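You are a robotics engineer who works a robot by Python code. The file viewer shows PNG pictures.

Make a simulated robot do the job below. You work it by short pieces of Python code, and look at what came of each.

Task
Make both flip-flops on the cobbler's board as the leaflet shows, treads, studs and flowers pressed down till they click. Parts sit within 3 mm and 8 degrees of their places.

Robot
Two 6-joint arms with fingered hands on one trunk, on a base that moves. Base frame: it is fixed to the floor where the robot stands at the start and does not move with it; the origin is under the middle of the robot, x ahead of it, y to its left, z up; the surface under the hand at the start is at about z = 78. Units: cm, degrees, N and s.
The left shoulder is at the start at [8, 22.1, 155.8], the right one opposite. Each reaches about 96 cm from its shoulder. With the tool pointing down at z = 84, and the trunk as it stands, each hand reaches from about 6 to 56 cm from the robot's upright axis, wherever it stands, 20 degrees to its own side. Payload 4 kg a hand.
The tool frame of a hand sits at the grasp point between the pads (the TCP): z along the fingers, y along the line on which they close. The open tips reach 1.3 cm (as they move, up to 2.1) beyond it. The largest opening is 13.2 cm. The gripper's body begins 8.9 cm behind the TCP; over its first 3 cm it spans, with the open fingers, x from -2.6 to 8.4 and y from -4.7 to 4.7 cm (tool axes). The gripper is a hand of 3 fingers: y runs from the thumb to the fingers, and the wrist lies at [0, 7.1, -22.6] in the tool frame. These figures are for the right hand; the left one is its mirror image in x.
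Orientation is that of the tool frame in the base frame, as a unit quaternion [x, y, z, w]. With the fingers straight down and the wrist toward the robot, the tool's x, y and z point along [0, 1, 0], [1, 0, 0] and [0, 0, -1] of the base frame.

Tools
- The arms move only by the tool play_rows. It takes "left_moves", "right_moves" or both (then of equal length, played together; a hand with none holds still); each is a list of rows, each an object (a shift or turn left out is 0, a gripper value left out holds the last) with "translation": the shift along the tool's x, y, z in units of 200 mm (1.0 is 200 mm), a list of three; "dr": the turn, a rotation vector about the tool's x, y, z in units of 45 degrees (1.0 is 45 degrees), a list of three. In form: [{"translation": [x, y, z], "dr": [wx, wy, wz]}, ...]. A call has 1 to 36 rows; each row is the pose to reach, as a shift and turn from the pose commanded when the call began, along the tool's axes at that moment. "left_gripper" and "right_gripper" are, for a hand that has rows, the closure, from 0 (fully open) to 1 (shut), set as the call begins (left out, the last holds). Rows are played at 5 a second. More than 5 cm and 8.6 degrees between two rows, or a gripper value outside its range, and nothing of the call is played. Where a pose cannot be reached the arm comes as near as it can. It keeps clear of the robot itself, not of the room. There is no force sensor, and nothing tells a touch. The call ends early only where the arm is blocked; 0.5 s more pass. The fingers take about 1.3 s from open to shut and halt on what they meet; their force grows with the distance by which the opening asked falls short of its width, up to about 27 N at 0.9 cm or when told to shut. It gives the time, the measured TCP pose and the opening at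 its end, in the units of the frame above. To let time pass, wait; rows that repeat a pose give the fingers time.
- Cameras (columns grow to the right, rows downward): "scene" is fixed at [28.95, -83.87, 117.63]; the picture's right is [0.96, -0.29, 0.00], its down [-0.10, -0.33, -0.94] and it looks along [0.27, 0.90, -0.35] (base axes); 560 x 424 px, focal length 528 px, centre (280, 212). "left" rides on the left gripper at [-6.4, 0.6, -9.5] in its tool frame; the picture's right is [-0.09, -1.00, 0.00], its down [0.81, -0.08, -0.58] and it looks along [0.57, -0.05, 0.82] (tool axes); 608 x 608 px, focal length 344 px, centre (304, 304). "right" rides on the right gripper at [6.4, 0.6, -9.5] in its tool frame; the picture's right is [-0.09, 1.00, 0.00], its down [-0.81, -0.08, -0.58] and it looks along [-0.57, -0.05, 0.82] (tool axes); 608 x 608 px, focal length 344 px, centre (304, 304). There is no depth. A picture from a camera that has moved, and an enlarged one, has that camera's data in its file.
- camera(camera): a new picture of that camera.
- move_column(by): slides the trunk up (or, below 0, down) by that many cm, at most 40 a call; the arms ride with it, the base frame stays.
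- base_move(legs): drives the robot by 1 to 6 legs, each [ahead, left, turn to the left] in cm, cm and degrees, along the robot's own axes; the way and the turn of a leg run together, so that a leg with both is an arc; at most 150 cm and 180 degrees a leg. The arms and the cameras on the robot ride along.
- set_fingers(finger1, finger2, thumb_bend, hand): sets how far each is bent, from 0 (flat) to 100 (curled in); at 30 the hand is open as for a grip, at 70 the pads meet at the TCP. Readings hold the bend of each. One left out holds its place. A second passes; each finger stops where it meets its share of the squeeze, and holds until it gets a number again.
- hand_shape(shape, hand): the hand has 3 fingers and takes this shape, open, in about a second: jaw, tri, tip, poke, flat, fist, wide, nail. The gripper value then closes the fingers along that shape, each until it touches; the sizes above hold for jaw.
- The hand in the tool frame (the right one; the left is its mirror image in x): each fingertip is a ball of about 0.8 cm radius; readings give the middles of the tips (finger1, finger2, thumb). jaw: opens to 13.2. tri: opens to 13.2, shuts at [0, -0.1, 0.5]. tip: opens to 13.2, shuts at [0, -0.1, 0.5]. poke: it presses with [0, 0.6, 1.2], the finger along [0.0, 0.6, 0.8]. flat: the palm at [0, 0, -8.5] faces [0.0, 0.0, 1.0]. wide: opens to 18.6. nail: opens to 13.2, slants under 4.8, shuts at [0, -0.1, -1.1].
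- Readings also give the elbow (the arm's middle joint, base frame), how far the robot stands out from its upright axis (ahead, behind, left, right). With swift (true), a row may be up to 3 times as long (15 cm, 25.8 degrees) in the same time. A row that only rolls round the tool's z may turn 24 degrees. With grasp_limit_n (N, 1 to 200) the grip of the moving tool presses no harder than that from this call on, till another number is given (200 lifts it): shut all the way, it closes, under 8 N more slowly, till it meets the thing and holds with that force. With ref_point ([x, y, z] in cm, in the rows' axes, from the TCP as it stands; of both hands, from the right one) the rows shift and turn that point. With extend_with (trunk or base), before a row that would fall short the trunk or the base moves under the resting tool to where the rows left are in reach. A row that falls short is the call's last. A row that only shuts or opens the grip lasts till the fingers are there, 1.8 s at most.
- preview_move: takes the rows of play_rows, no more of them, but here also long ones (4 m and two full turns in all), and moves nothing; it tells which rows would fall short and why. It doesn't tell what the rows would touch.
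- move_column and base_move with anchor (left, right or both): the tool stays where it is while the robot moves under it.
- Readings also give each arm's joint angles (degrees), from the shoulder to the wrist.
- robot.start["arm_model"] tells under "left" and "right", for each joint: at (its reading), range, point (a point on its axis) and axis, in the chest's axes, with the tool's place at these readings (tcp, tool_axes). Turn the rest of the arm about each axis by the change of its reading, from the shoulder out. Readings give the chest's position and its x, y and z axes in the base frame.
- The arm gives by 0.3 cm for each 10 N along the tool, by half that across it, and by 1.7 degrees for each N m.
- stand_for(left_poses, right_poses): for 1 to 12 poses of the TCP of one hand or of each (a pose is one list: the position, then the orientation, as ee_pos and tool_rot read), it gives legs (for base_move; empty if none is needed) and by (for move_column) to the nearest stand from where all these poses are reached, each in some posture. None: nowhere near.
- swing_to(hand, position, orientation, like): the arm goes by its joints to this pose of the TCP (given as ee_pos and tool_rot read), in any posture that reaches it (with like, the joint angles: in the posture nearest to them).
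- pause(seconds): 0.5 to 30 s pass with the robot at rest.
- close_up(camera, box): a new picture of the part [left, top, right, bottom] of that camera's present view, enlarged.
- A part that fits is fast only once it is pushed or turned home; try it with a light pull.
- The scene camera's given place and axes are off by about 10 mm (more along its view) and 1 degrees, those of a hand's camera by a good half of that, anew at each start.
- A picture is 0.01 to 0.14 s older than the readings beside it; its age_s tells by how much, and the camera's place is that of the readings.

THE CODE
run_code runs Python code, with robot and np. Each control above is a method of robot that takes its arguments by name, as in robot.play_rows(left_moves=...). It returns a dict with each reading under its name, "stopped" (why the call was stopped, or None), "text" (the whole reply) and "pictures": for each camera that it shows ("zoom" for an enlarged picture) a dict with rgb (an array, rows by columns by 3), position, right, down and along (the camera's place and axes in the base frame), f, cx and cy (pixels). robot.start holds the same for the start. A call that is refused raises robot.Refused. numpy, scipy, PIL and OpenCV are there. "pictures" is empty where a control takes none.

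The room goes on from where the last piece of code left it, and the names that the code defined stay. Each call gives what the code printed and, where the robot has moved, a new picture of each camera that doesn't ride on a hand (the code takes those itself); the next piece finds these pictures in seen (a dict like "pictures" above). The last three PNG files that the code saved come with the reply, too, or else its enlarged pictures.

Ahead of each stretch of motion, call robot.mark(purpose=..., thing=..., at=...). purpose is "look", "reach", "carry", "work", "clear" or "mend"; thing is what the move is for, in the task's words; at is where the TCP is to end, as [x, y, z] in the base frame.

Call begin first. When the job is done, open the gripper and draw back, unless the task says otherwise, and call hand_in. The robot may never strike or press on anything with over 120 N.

Request:
begin()

```text
The code runs in /workdir/runs/start0.
time: 0.0
left_ee_pos: [63.94, 23.78, 98.49]
left_tool_rot: [0.707, 0.707, 0.0, 0.0]
left_opening: 13.16
left_shape: jaw
left_bend: [30.0, 30.0, 30.0]
left_fingertips: [[-1.27, 7.43, 0.51], [1.24, 7.45, 0.53], [0.03, -7.48, 0.44]]
left_joint angles: [1.5, 48.1, 0.0, 27.3, -1.0, -115.2, -1.6]
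left_elbow: [38.21, 22.83, 133.57]
right_ee_pos: [60.11, -22.17, 94.16]
right_tool_rot: [0.707, 0.707, -0.001, -0.001]
right_opening: 13.17
right_shape: jaw
right_bend: [30.0, 30.0, 30.0]
right_fingertips: [[1.19, 7.4, 0.48], [-1.2, 7.35, 0.52], [0.07, -7.42, 0.42]]
right_joint angles: [0.0, 38.7, 0.0, 37.4, 0.0, -116.0, 0.0]
right_elbow: [34.7, -22.26, 128.86]
trunk travel left (down, up): [-81.1, 2.9]
robot x, y, heading: [0.02, 0.1, 0.2]
stands out: [76.6, 29.0, 29.4, 29.2]
chest position: [0.61, 0.08, 155.79]
chest axes: [[1.0, 0.0, -0.0038], [0.0, 1.0, -0.0001], [0.0038, 0.0001, 1.0]]
at 0 s; pictures: scene
```

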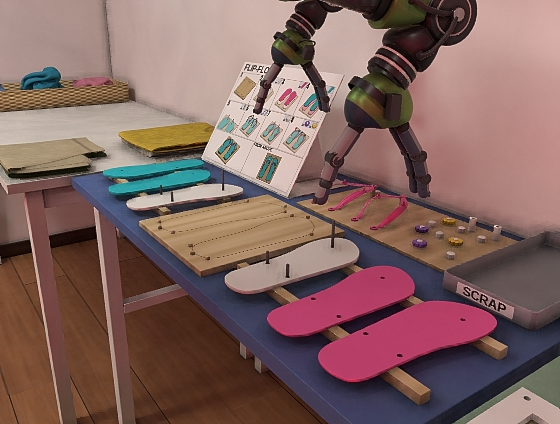

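```python
from PIL import Image
import json
print(robot.start.keys())
print(robot.start['arm_model'])
def save(p,name,scale=1):
    im=Image.fromarray(np.asarray(p['rgb']).astype(np.uint8))
    if scale!=1: im=im.resize((int(im.width*scale),int(im.height*scale)),Image.LANCZOS)
    im.save(name)
L=robot.camera(camera='left'); R=robot.camera(camera='right')
print(L['text'])
pl=L['pictures']['left']; pr=R['pictures']['right']
save(pl,'l.png',1.5); save(pr,'r.png',1.5)
z=robot.close_up(camera='scene',box=[195,55,355,205])
save(z['pictures']['zoom'],'z.png')
print({k:v for k,v in pl.items() if k!='rgb'})
print({k:v for k,v in pr.items() if k!='rgb'})
print({k:v for k,v in z['pictures']['zoom'].items() if k!='rgb'}, z['pictures']['zoom']['rgb'].shape)
```

```text
dict_keys(['stopped', 'text', 'time', 'left_ee_pos', 'left_tool_rot', 'left_opening', 'left_shape', 'left_bend', 'left_fingertips', 'left_joint angles', 'left_elbow', 'right_ee_pos', 'right_tool_rot', 'right_opening', 'right_shape', 'right_bend', 'right_fingertips', 'right_joint angles', 'right_elbow', 'trunk travel left (down, up)', 'robot x, y, heading', 'stands out', 'chest position', 'chest axes', 'pictures', 'arm_model'])
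{'left': {'at': [1.48, 48.07, 0.0, 27.27, -1.03, -115.2, -1.56], 'range': [[-107.0, 107.0], [-66.0, 124.0], [0.0, 0.0], [2.0, 147.0], [-164.0, 164.0], [-115.0, 115.0], [-172.0, 172.0]], 'point': [[7.38, 22.07, 10.4], [7.42, 22.08, 0.04], [15.81, 22.29, -7.44], [37.92, 22.86, -22.08], [47.57, 23.11, -28.48], [70.09, 23.69, -34.28], [65.62, 23.69, -39.67]], 'axis': [[-0.0038, -0.0001, 1.0], [0.0258, -0.9997, 0.0], [0.0, 0.0, 0.0], [0.0258, -0.9997, 0.0], [-0.9681, -0.025, 0.2494], [0.0213, -0.9996, -0.0174], [0.6382, 0.0002, 0.7699]], 'slides': [False, False, False, False, False, False, False], 'tcp': [63.15, 23.69, -56.88], 'tool_axes': [[-0.0004, 1.0, 0.0], [1.0, 0.0004, 0.006], [0.006, 0.0, -1.0]]}, 'right': {'at': [0.0, 38.71, 0.0, 37.43, 0.0, -115.99, 0.0], 'range': [[-107.0, 107.0], [-66.0, 124.0], [0.0, 0.0], [2.0, 147.0], [-164.0, 164.0], [-115.0, 115.0], [-172.0, 172.0]], 'point': [[7.38, -22.09, 10.4], [7.42, -22.09, 0.04], [14.48, -22.09, -8.71], [33.93, -22.09, -26.75], [43.67, -22.09, -33.02], [66.27, -22.09, -38.5], [61.8, -22.09, -43.89]], 'axis': [[0.0038, 0.0001, -1.0], [0.0, -1.0, -0.0001], [0.0, 0.0, 0.0], [0.0, -1.0, -0.0001], [0.9718, 0.0, -0.2359], [0.0, -1.0, 0.0], [-0.6379, 0.0, -0.7701]], 'slides': [False, False, False, False, False, False, False], 'tcp': [59.34, -22.09, -61.11], 'tool_axes': [[0.0, 1.0, 0.0], [1.0, 0.0, 0.0063], [0.0063, 0.0, -1.0]]}}
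taken
{'position': array([ 64.59,  17.45, 107.91]), 'right': array([-0.9958, -0.0917,  0.0012]), 'down': array([-0.0742,  0.815 ,  0.5748]), 'along': array([-0.0537,  0.5723, -0.8183]), 'f': 344.5, 'cx': 304.0, 'cy': 304.0, 'age_s': 0.024}
{'position': array([ 60.8 , -15.69, 103.81]), 'right': array([ 0.9955, -0.0945, -0.0021]), 'down': array([-0.0762, -0.8147,  0.5749]), 'along': array([-0.056 , -0.5721, -0.8182]), 'f': 344.5, 'cx': 304.0, 'cy': 304.0, 'age_s': 0.047}
{'position': array([ 28.95, -83.87, 117.63]), 'right': array([ 0.9581, -0.2863,  0.    ]), 'down': array([-0.0999, -0.3342, -0.9372]), 'along': array([ 0.2683,  0.898 , -0.3488]), 'f': 1491.6, 'cx': 294.1, 'cy': 443.8, 'age_s': 0.046} (424, 560, 3)
at 0 s; pictures: l.png, r.png, z.png
```

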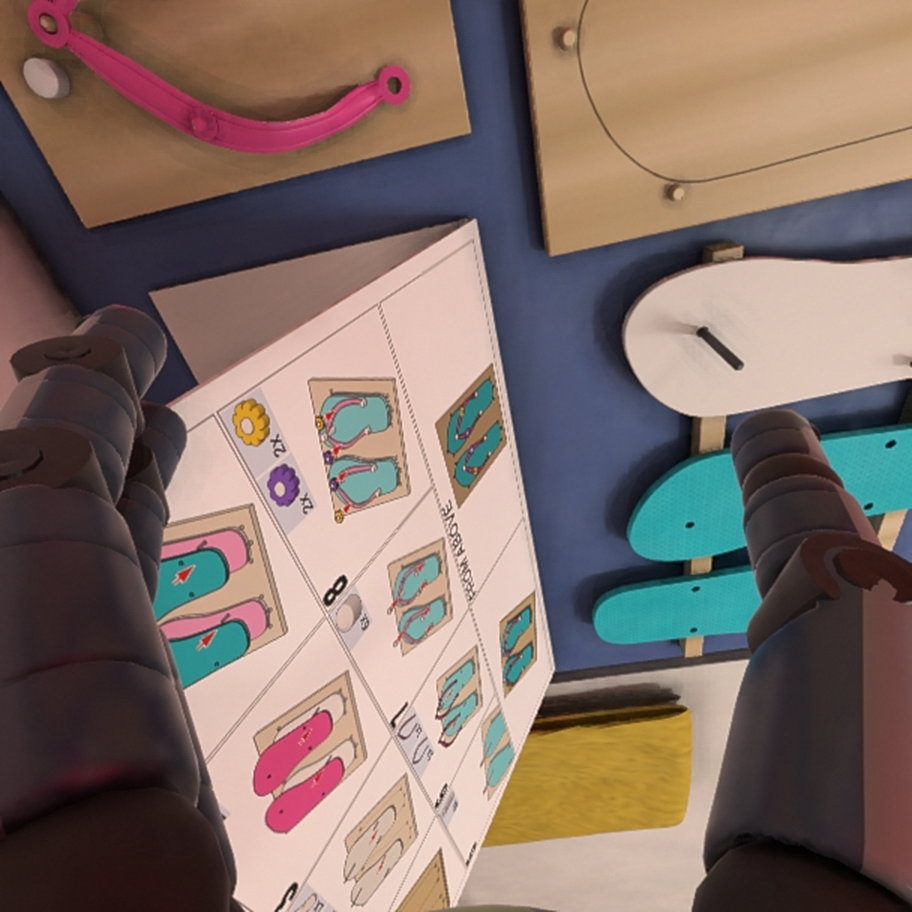

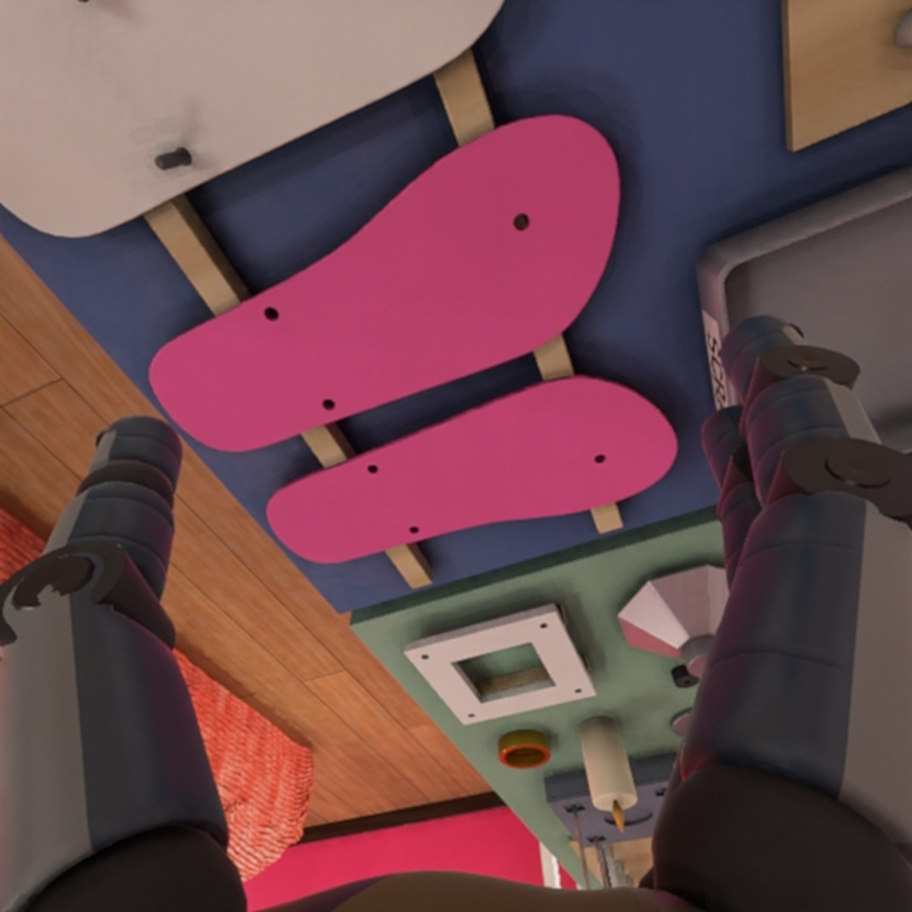

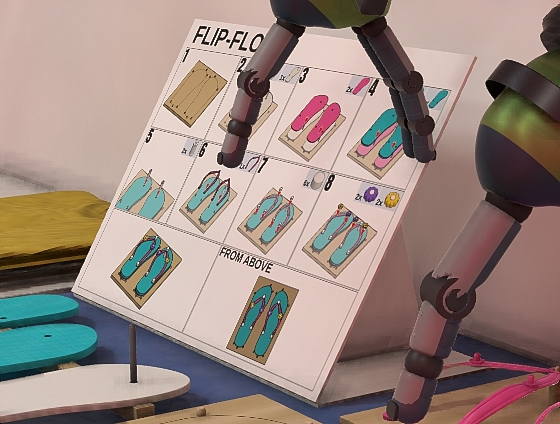

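```python
def zoom(cam,box,name=None,scale=2):
    z=robot.close_up(camera=cam,box=list(box))['pictures']['zoom']
    if name: save(z,name,scale)
    return z
zoom('scene',[215,60,290,117],'a.png',2)
zoom('scene',[262,75,337,132],'b.png',2)
zoom('scene',[210,100,280,153],'c.png',2)
```

```text
at 0 s; pictures: a.png, b.png, c.png
```

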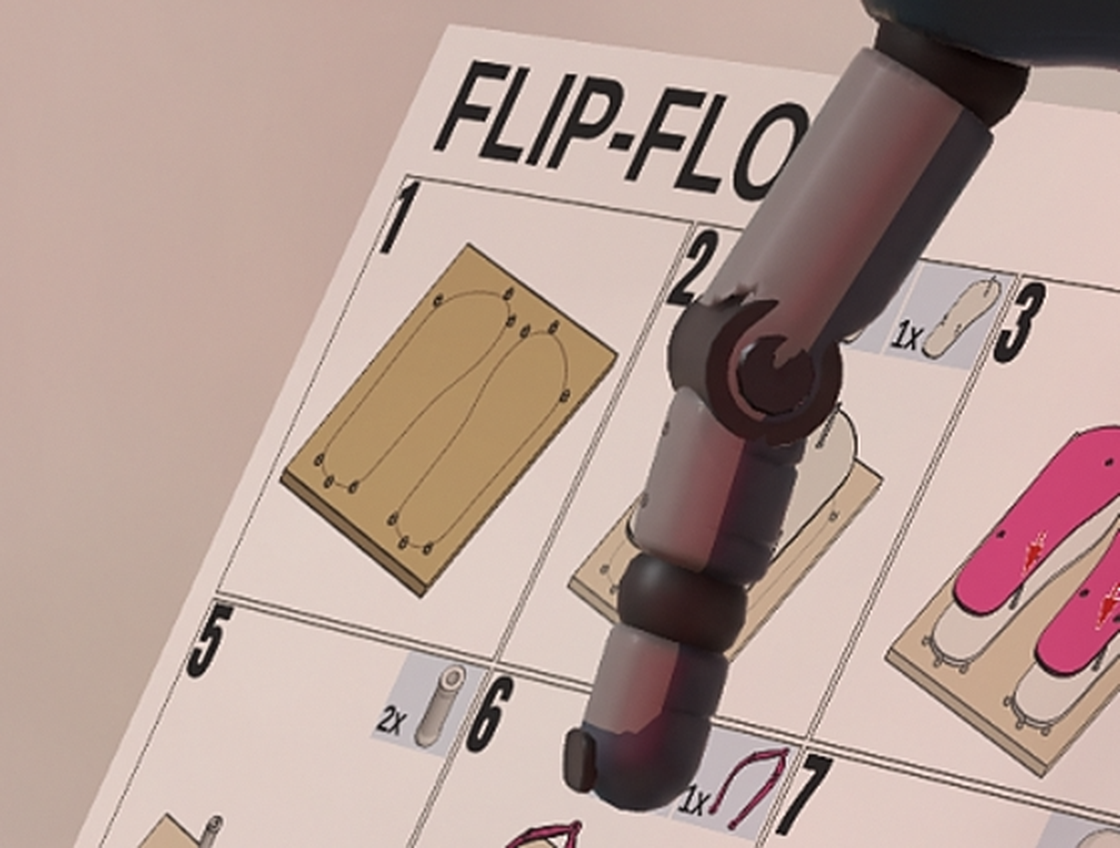

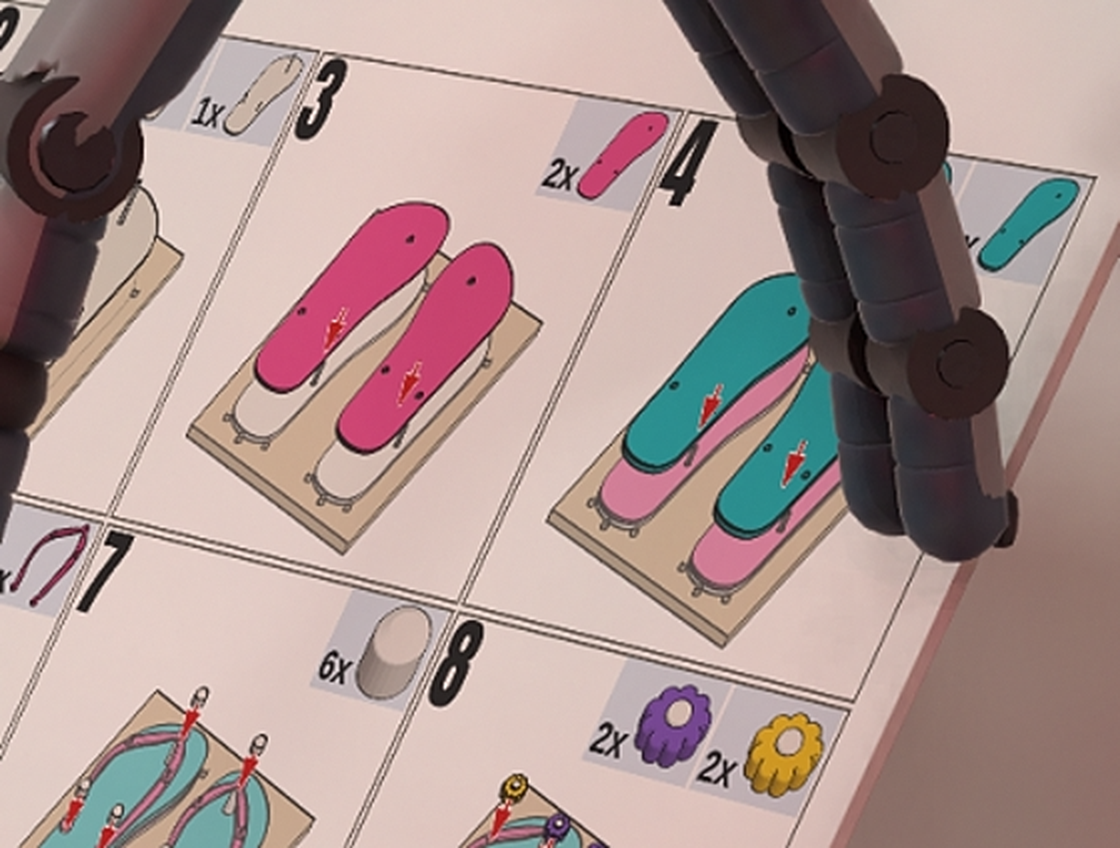

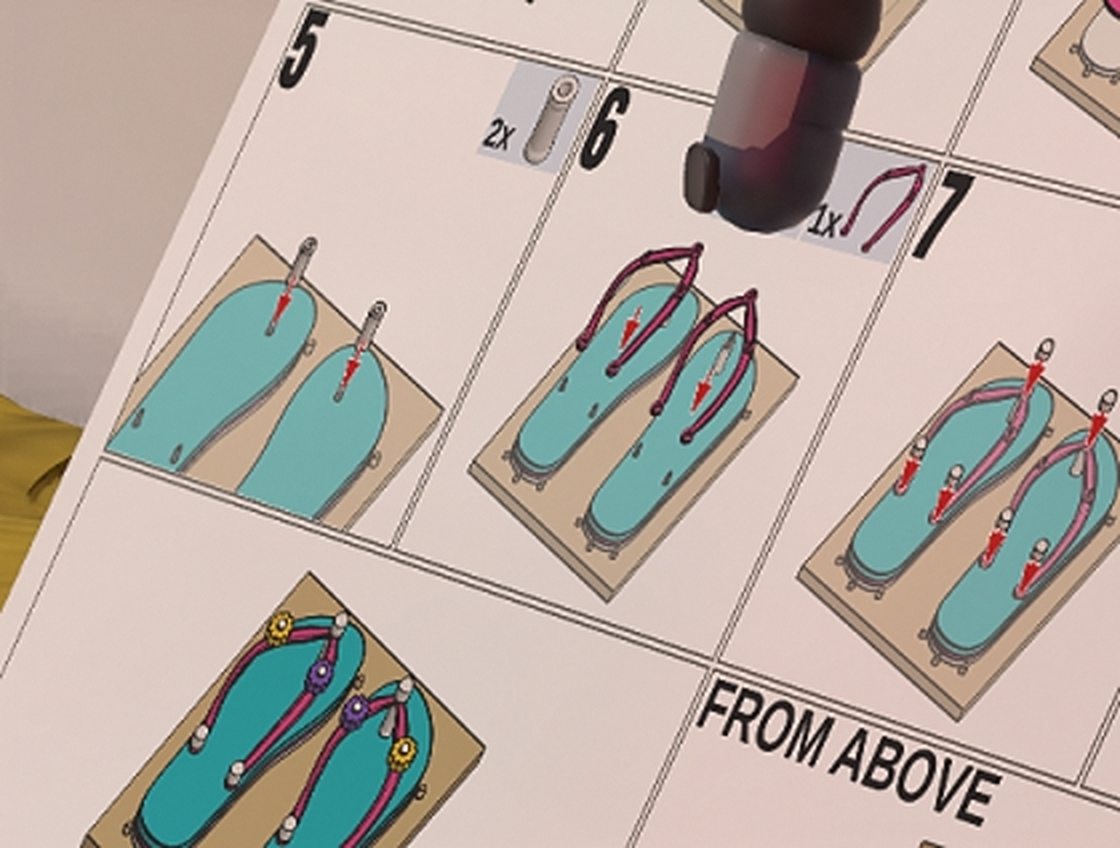

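```python
zoom('scene',[255,105,325,158],'a.png',2)
zoom('scene',[238,138,308,191],'b.png',2)
zoom('scene',[200,125,260,170],'c.png',2)
```

```text
at 0 s; pictures: a.png, b.png, c.png
```

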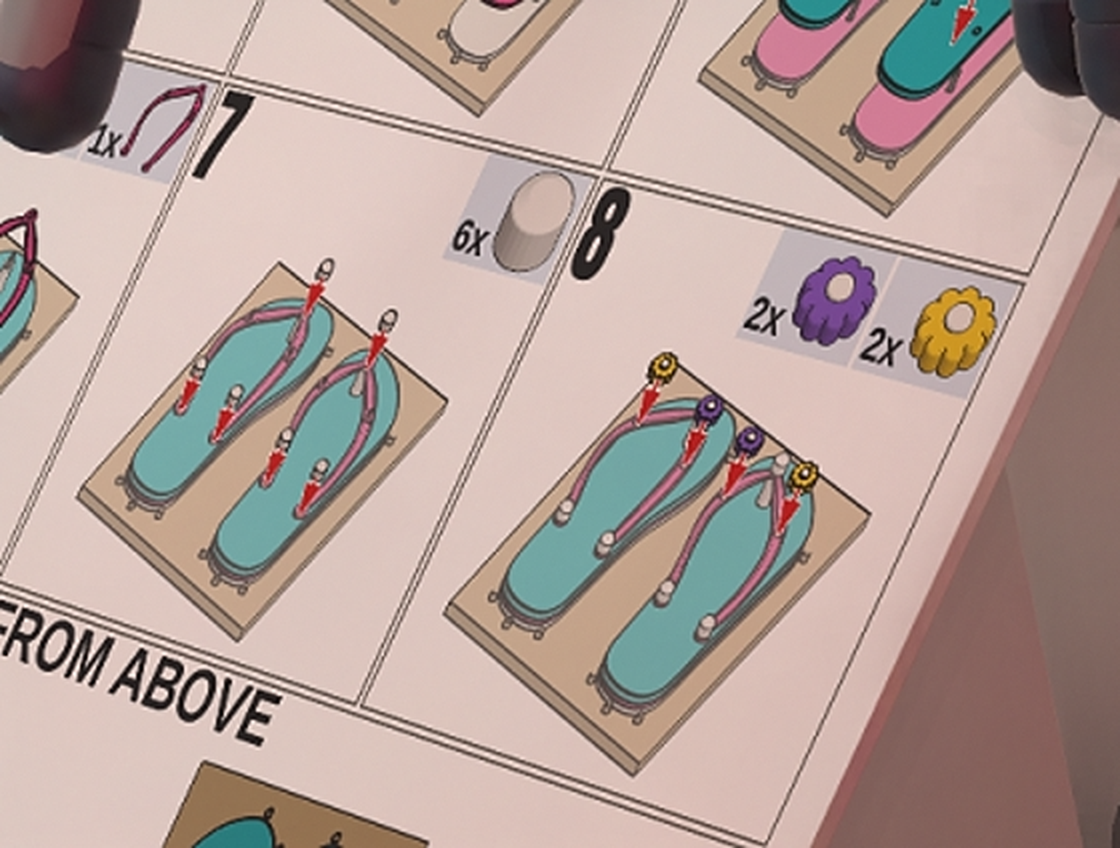

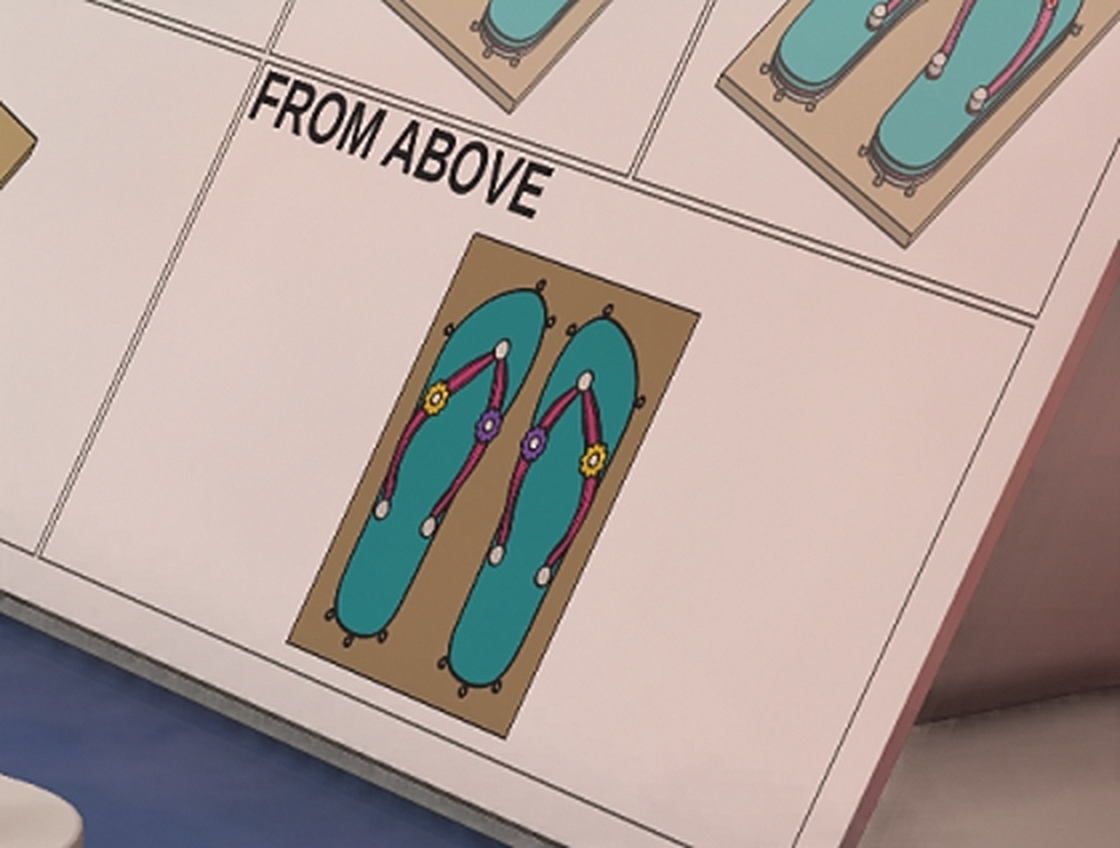

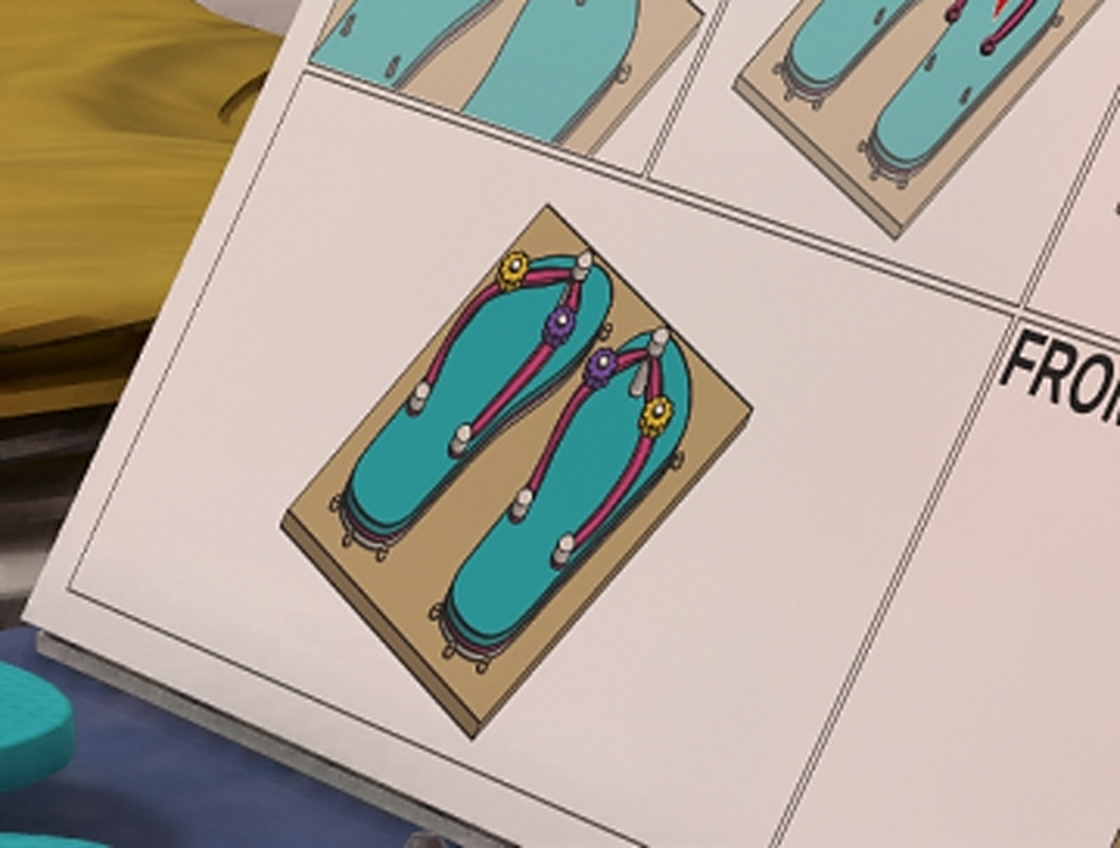

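```python
zoom('scene',[295,165,435,271],'a.png',2)
zoom('scene',[395,190,525,288],'b.png',2)
zoom('scene',[125,175,345,300],'c.png',2)
```

```text
at 0 s; pictures: a.png, b.png, c.png
```

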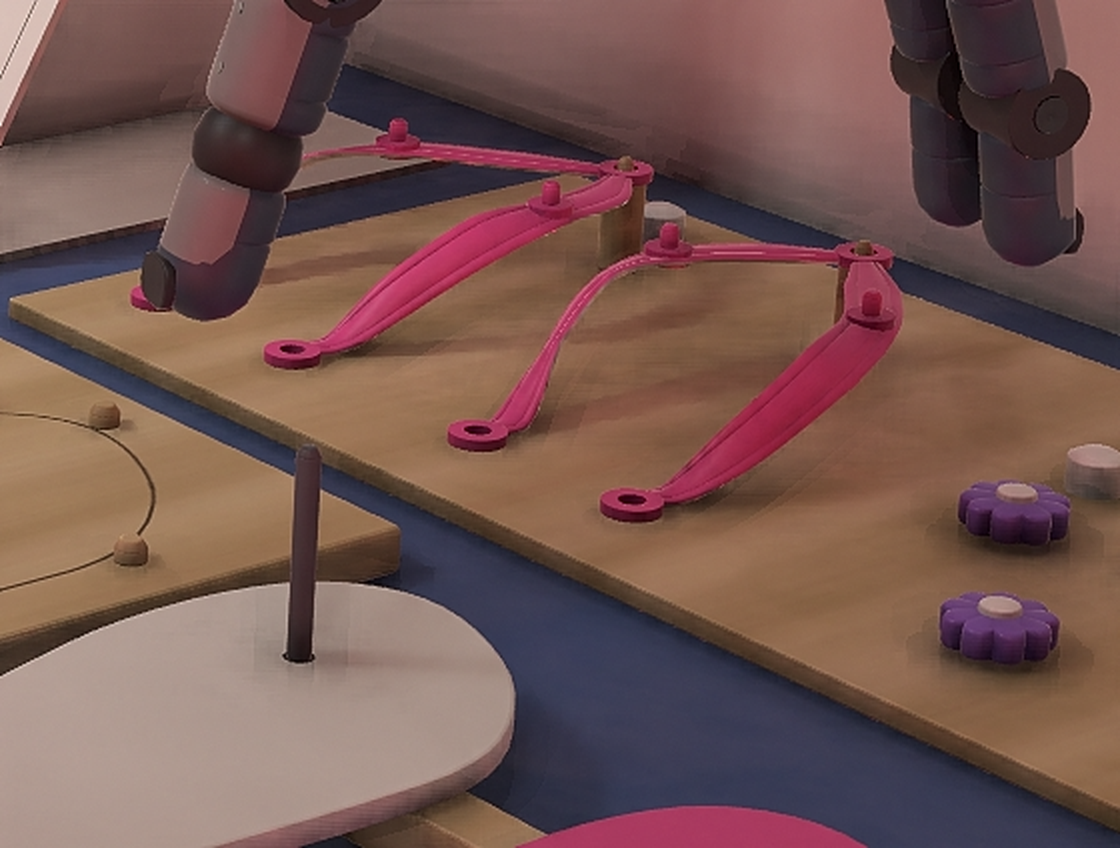

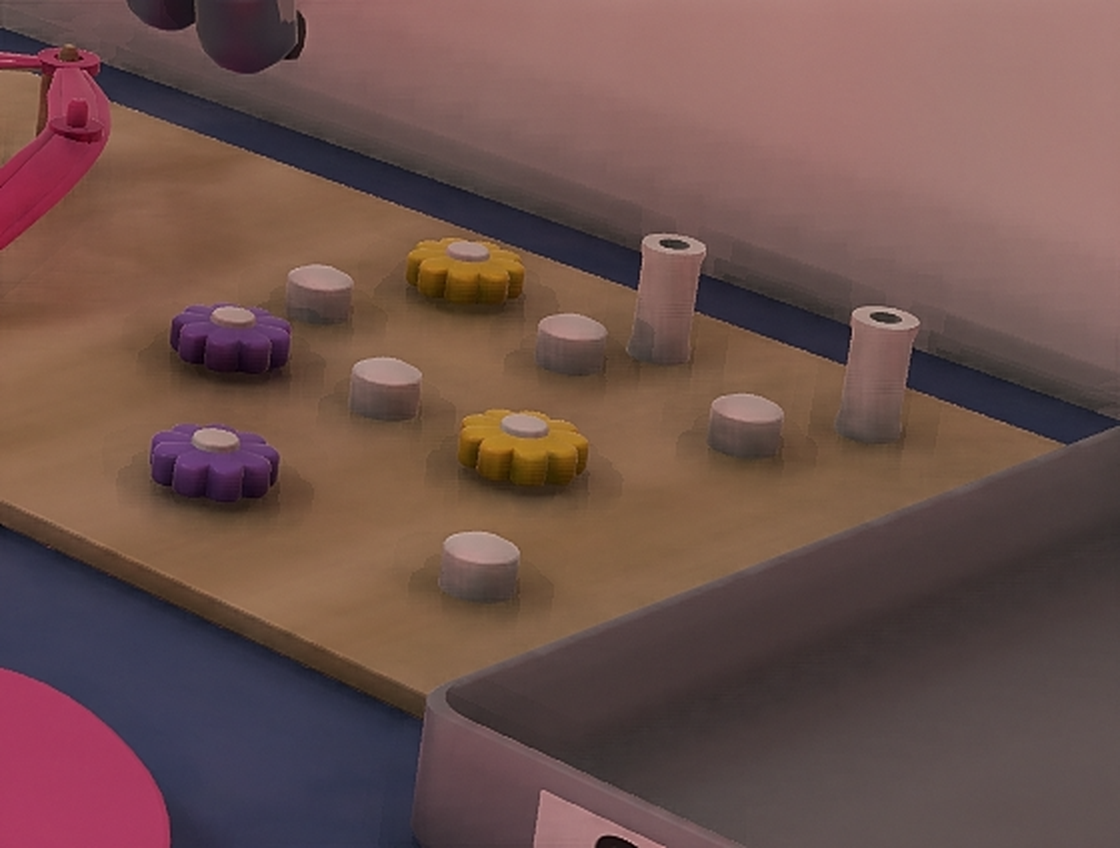

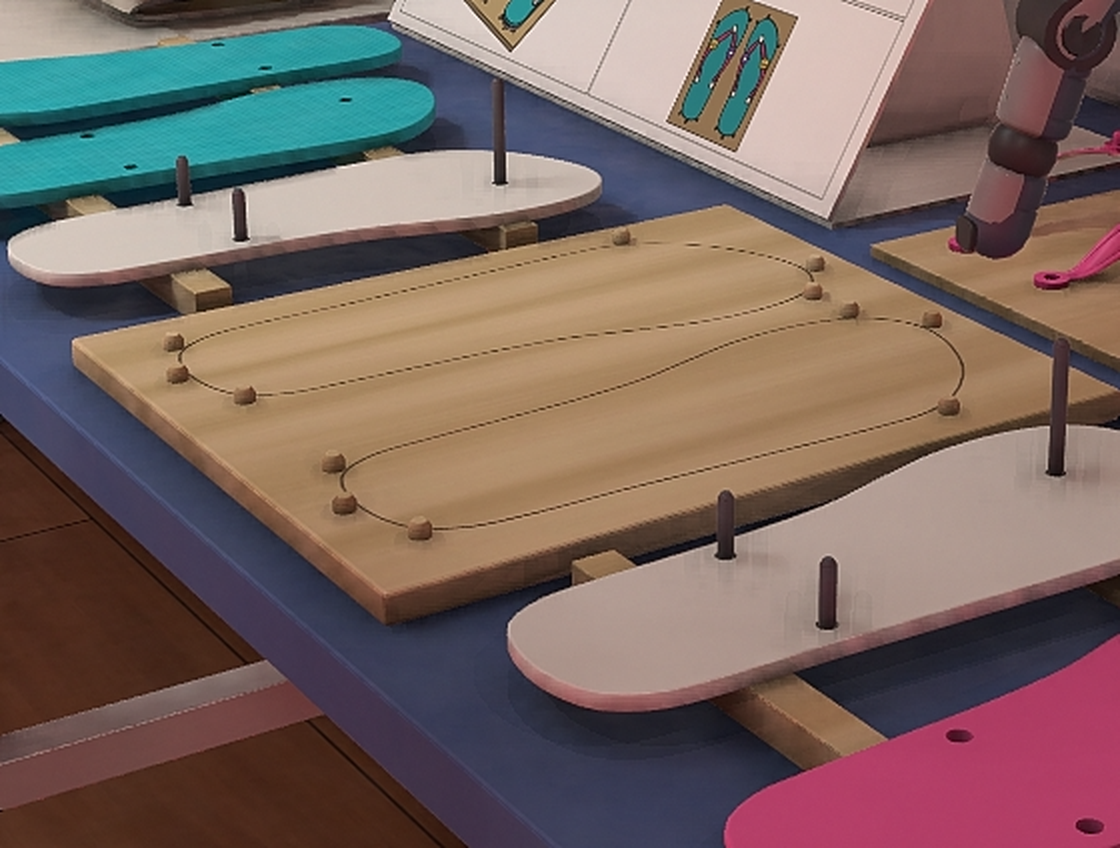

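```python
zoom('scene',[90,130,255,250],'a.png',2)
zoom('scene',[215,205,375,325],'b.png',2)
zoom('scene',[255,240,520,420],'c.png',2)
```

```text
at 0 s; pictures: a.png, b.png, c.png
```

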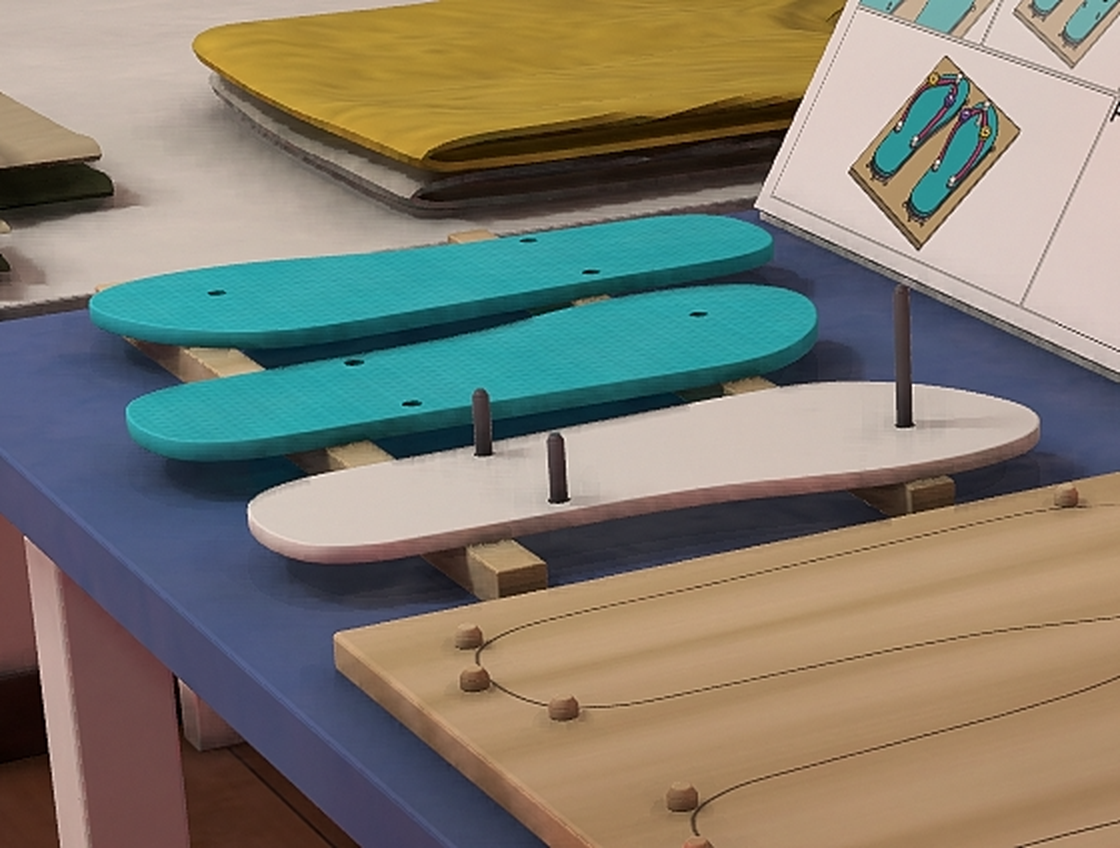

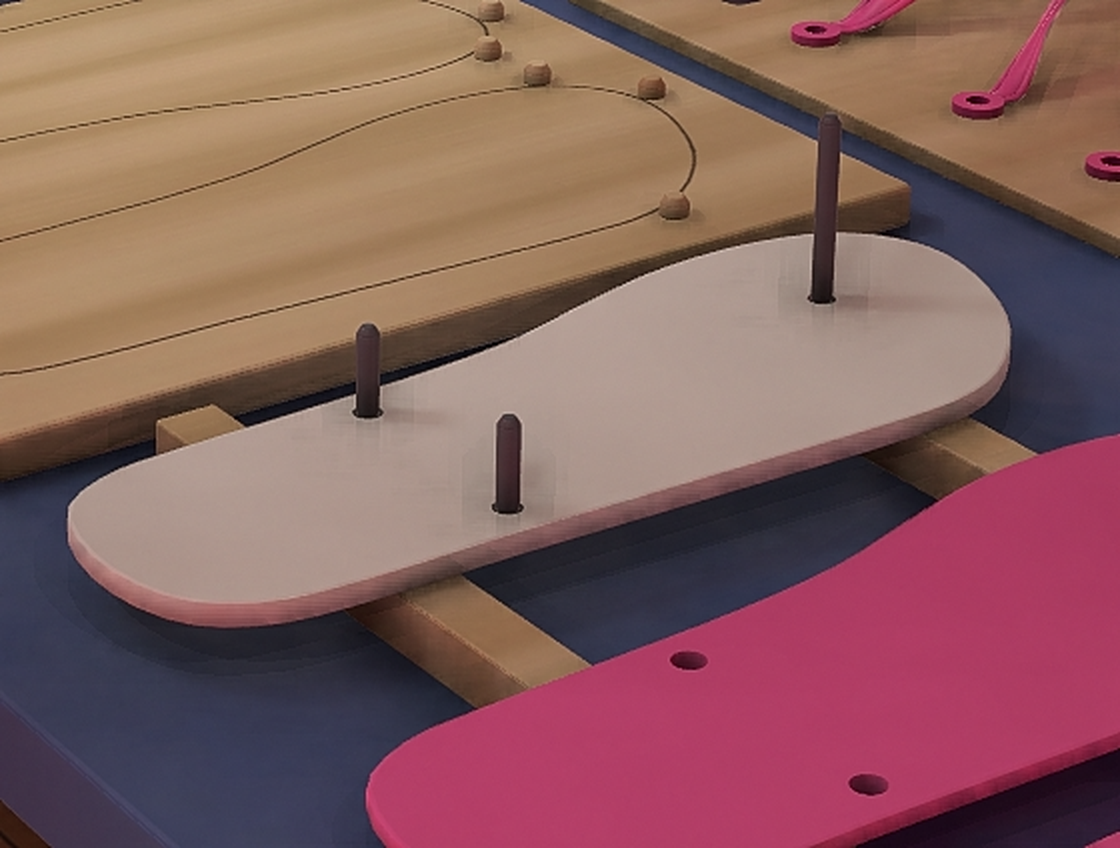

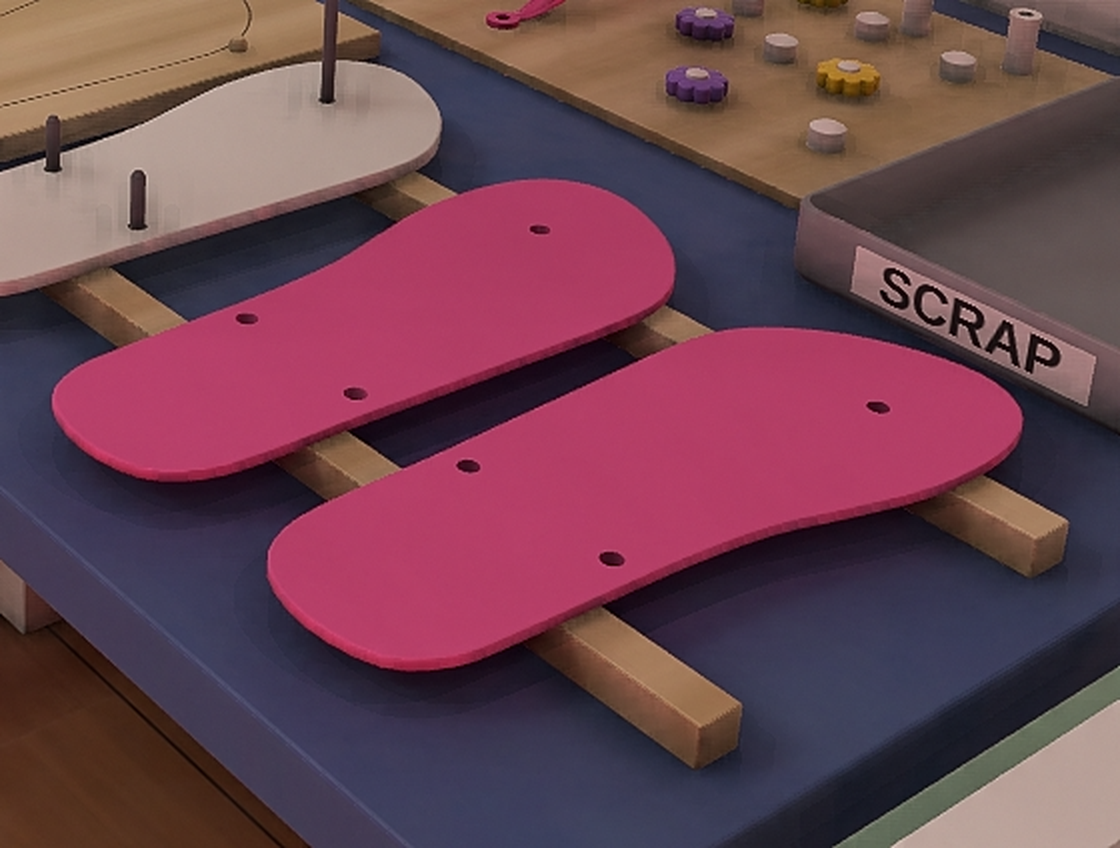

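```python
import cv2
from scipy.spatial.transform import Rotation as Rot
from scipy.optimize import least_squares
np.set_printoptions(precision=3,suppress=True,linewidth=160)
def ray(p,u,v):
    d=np.asarray(p['along'])+(u-p['cx'])/p['f']*np.asarray(p['right'])+(v-p['cy'])/p['f']*np.asarray(p['down'])
    return d/np.linalg.norm(d)
def onz(p,u,v,z):
    d=ray(p,u,v); o=np.asarray(p['position']); return o+d*(z-o[2])/d[2]
def proj(p,X):
    X=np.asarray(X,float)-np.asarray(p['position'])
    w=X@np.asarray(p['along'])
    return np.stack([p['cx']+p['f']*(X@np.asarray(p['right']))/w,p['cy']+p['f']*(X@np.asarray(p['down']))/w],-1)
def topdown(p,z,x0,x1,y0,y1,s):
    # image: up = +x, left = +y ; s px per cm
    H=int((x1-x0)*s); W=int((y1-y0)*s)
    xs=x1-(np.arange(H)+.5)/s; ys=y1-(np.arange(W)+.5)/s
    X=np.stack(np.broadcast_arrays(xs[:,None],ys[None,:],np.full((1,1),float(z))),-1)
    uv=proj(p,X).astype(np.float32)-.5
    w=(X-np.asarray(p['position']))@np.asarray(p['along'])
    uv[w<=0]=-10
    return cv2.remap(np.asarray(p['rgb']).astype(np.uint8),uv[...,0],uv[...,1],cv2.INTER_CUBIC)
def grid(im,x0,x1,y0,y1,s,step=5):
    im=im.copy()
    for x in np.arange(np.ceil(x0/step)*step,x1,step):
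        r=int((x1-x)*s); ov=im.copy(); cv2.line(ov,(0,r),(im.shape[1],r),(255,255,0),1); im=cv2.addWeighted(ov,.35,im,.65,0); cv2.putText(im,'%g'%x,(2,r-2),0,.4,(255,255,255),1)
    for y in np.arange(np.ceil(y0/step)*step,y1,step):
        c=int((y1-y)*s); ov=im.copy(); cv2.line(ov,(c,0),(c,im.shape[0]),(255,255,0),1); im=cv2.addWeighted(ov,.35,im,.65,0); cv2.putText(im,'%g'%y,(c+2,12),0,.4,(255,255,255),1)
    return im
S0=robot.camera(camera='scene')['pictures']['scene']
print({k:v for k,v in S0.items() if k!='rgb'})
# hi-res mosaic of scene
def mosaic(cam,box,nx,ny,keep=None):
    out=[]
    w=(box[2]-box[0])/nx; h=(box[3]-box[1])/ny
    for j in range(ny):
        for i in range(nx):
            out.append(zoom(cam,[box[0]+i*w-2,box[1]+j*h-2,box[0]+(i+1)*w+2,box[1]+(j+1)*h+2]))
    return out
M0=mosaic('scene',[72,130,556,420],4,3)
def topdown_m(M,z,*a):
    out=None
    for p in M:
        t=topdown(p,z,*a)
        q=dict(p); m=np.zeros_like(p['rgb']); m[3:-3,3:-3]=255; q['rgb']=m
        mk=topdown(q,z,*a)[...,0]>200
        if out is None: out=np.zeros_like(t)
        out[mk]=t[mk]
    return out
a=(30,100,-60,65,11)
Image.fromarray(grid(topdown_m(M0,79.7,*a),*a)).save('a.png')
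Image.fromarray(grid(np.maximum(topdown(pl,79.7,*a),topdown(pr,79.7,*a)),*a)).save('b.png')
```

```text
{'position': array([ 28.95, -83.87, 117.63]), 'right': array([ 0.958, -0.286,  0.   ]), 'down': array([-0.1  , -0.334, -0.937]), 'along': array([ 0.268,  0.898, -0.349]), 'f': 527.7, 'cx': 280.0, 'cy': 212.0, 'age_s': 0.046}
at 0 s; pictures: a.png, b.png
```

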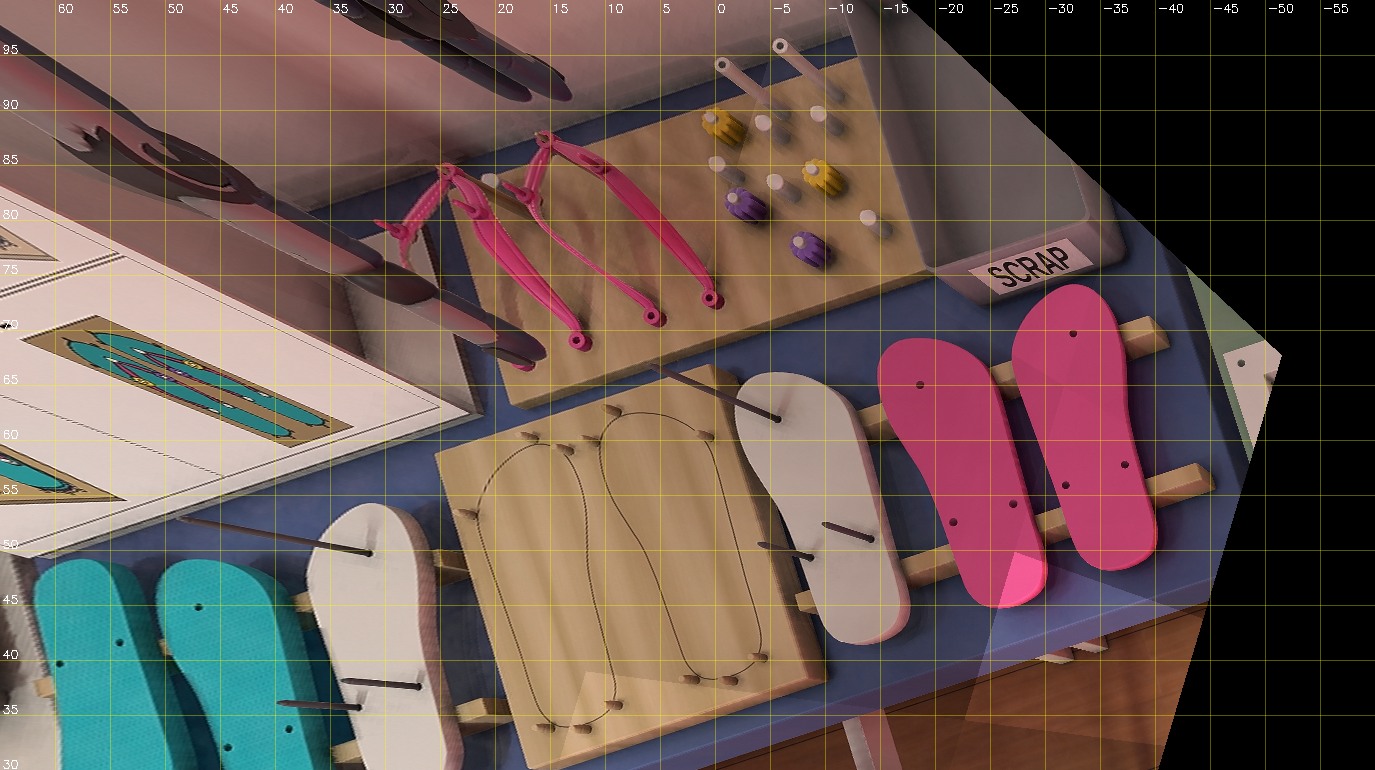

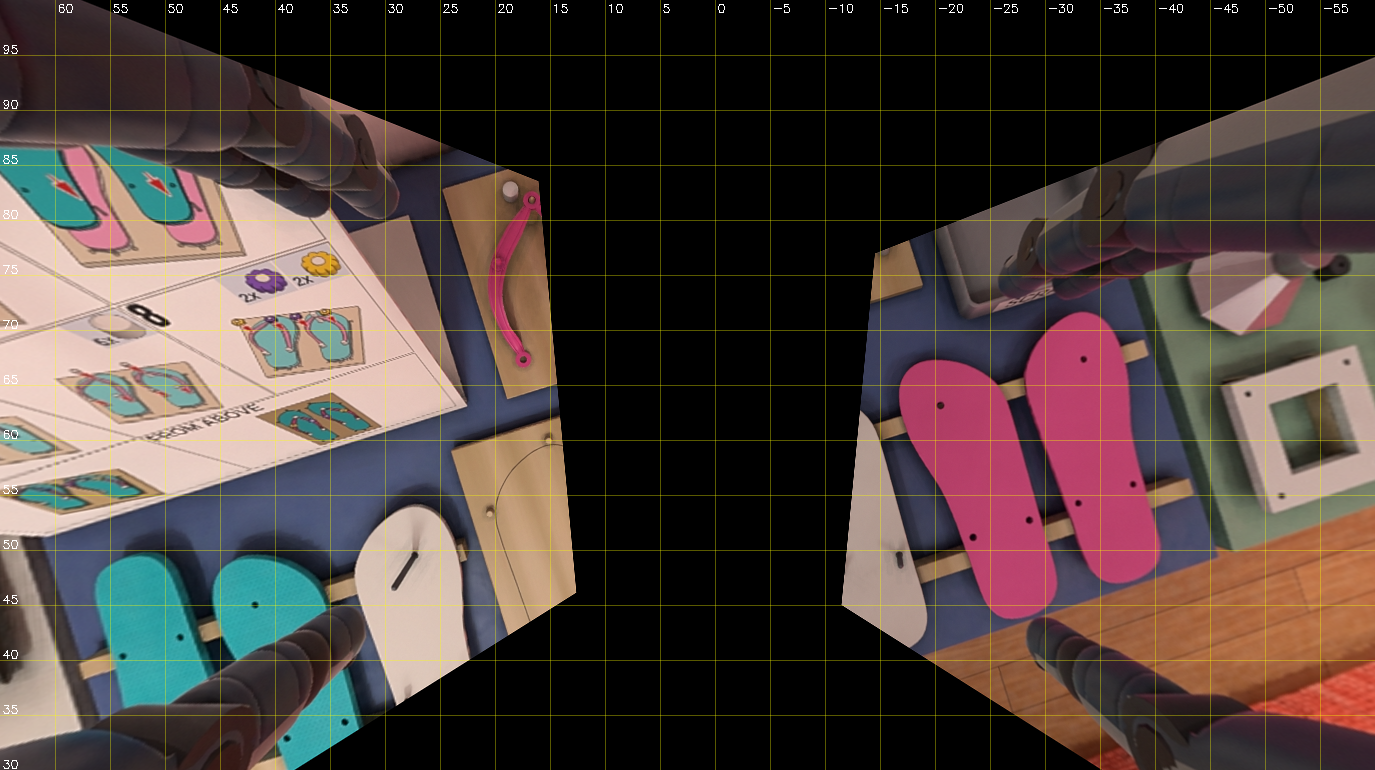

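```python
st=robot.start
for k in st:
    if k not in('pictures','arm_model','text'): print(k,repr(st[k]))
for i in range(3):
    r=robot.camera(camera='right'); p=r['pictures']['right']; print(r.keys(),p['position'].tolist(),p['along'].tolist(),p['age_s'])
print(st['pictures'].keys())
AM=st['arm_model']
def fk(h,q):
    m=AM[h]; R=np.eye(3); t=np.zeros(3); pts=[]
    for i in range(7):
        a=np.array(m['axis'][i]); p=np.array(m['point'][i]); pts.append(R@p+t)
        if np.linalg.norm(a)<.5: continue
        Ri=Rot.from_rotvec(a/np.linalg.norm(a)*np.radians(q[i]-m['at'][i])).as_matrix()
        t=R@(p-Ri@p)+t; R=R@Ri
    return R@np.array(m['tcp'])+t, R@np.array(m['tool_axes']).T, pts
IDX=[0,1,3,4,5,6]
def ik(h,P,Rm,q0,chest=(0.61,0.08,155.79),head=0.0,bounded=False):
    C=Rot.from_euler('z',head,degrees=True).as_matrix()
    Pc=C.T@(np.asarray(P)-np.asarray(chest)); Rc=C.T@Rm
    def res(x):
        q=np.zeros(7); q[IDX]=x
        p,R,_=fk(h,q)
        return np.r_[p-Pc,20*Rot.from_matrix(Rc.T@R).as_rotvec()]
    s=least_squares(res,np.array(q0)[IDX],method='lm')
    q=np.zeros(7); q[IDX]=s.x
    return q,np.linalg.norm(s.fun)
def Rdown(yaw,tilt=0.,roll=0.):
    # yaw: heading of the tool's y (deg); tilt: about tool y; roll: about tool x
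    R0=np.array([[0,1,0],[1,0,0],[0,0,-1.]])
    return Rot.from_euler('z',yaw,degrees=True).as_matrix()@R0@Rot.from_euler('y',tilt,degrees=True).as_matrix()@Rot.from_euler('x',roll,degrees=True).as_matrix()
print(fk('right',AM['right']['at'])[:2])
print(robot.preview_move(right_moves=[{'translation':[0,0,0.1],'dr':[0,0,-2.3]}])['text'])
```

```text
stopped None
time 0.0
left_ee_pos [63.94, 23.78, 98.49]
left_tool_rot [0.707, 0.707, 0.0, 0.0]
left_opening 13.16
left_shape 'jaw'
left_bend [30.0, 30.0, 30.0]
left_fingertips [[-1.27, 7.43, 0.51], [1.24, 7.45, 0.53], [0.03, -7.48, 0.44]]
left_joint angles [1.5, 48.1, 0.0, 27.3, -1.0, -115.2, -1.6]
left_elbow [38.21, 22.83, 133.57]
right_ee_pos [60.11, -22.17, 94.16]
right_tool_rot [0.707, 0.707, -0.001, -0.001]
right_opening 13.17
right_shape 'jaw'
right_bend [30.0, 30.0, 30.0]
right_fingertips [[1.19, 7.4, 0.48], [-1.2, 7.35, 0.52], [0.07, -7.42, 0.42]]
right_joint angles [0.0, 38.7, 0.0, 37.4, 0.0, -116.0, 0.0]
right_elbow [34.7, -22.26, 128.86]
trunk travel left (down, up) [-81.1, 2.9]
robot x, y, heading [0.02, 0.1, 0.2]
stands out [76.6, 29.0, 29.4, 29.2]
chest position [0.61, 0.08, 155.79]
chest axes [[1.0, 0.0, -0.0038], [0.0, 1.0, -0.0001], [0.0038, 0.0001, 1.0]]
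dict_keys(['stopped', 'text', 'taken', 'pictures']) [60.8, -15.69, 103.81] [-0.056, -0.5721, -0.8182] 0.047
dict_keys(['stopped', 'text', 'taken', 'pictures']) [60.8, -15.69, 103.81] [-0.056, -0.5721, -0.8182] 0.047
dict_keys(['stopped', 'text', 'taken', 'pictures']) [60.8, -15.69, 103.81] [-0.056, -0.5721, -0.8182] 0.047
dict_keys(['scene', 'right', 'left'])
(array([ 59.34, -22.09, -61.11]), array([[ 0.   ,  1.   ,  0.006],
       [ 1.   ,  0.   ,  0.   ],
       [ 0.   ,  0.006, -1.   ]]))
every row is in reach
right fingertips at the last pose, as now bent (base frame): [[57.0, -15.2, 91.9], [59.3, -14.6, 91.9], [61.6, -29.4, 92.0]]
at 0 s; pictures: scene
```

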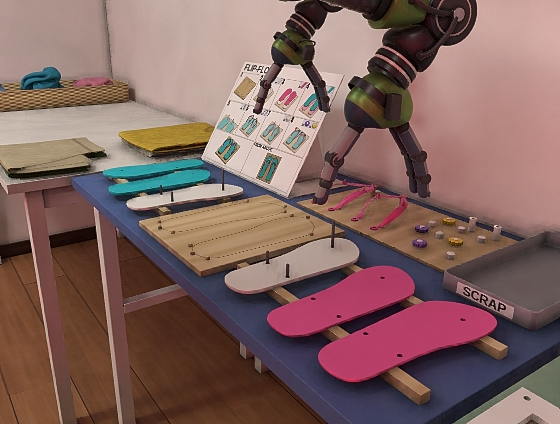

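```python
import time, pickle
t=time.time(); z=zoom('right',[100,100,200,200]); print(time.time()-t,z['rgb'].shape,{k:v for k,v in z.items() if k!='rgb'})
t=time.time(); z=zoom('scene',[100,100,193,170]); print(time.time()-t,z['rgb'].shape,{k:v for k,v in z.items() if k!='rgb'})
z=zoom('right',[160,190,240,280],'a.png',1.5); print({k:v for k,v in z.items() if k!='rgb'})
z=zoom('right',[70,70,170,170],'b.png',1.5)
z=zoom('left',[430,180,530,280],'c.png',1.5)
import os; print(os.cpu_count())
```

```text
0.7852649688720703 (608, 608, 3) {'position': array([ 60.8 , -15.69, 103.81]), 'right': array([ 0.996, -0.095, -0.002]), 'down': array([-0.076, -0.815,  0.575]), 'along': array([-0.056, -0.572, -0.818]), 'f': 2094.3, 'cx': 1240.3, 'cy': 1240.3, 'age_s': 0.047}
0.4403693675994873 (424, 560, 3) {'position': array([ 28.95, -83.87, 117.63]), 'right': array([ 0.958, -0.286,  0.   ]), 'down': array([-0.1  , -0.334, -0.937]), 'along': array([ 0.268,  0.898, -0.349]), 'f': 3177.4, 'cx': 1083.9, 'cy': 675.7, 'age_s': 0.046}
{'position': array([ 60.8 , -15.69, 103.81]), 'right': array([ 0.996, -0.095, -0.002]), 'down': array([-0.076, -0.815,  0.575]), 'along': array([-0.056, -0.572, -0.818]), 'f': 2327.0, 'cx': 1006.6, 'cy': 770.1, 'age_s': 0.047}
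2
at 0 s; pictures: a.png, b.png, c.png
```

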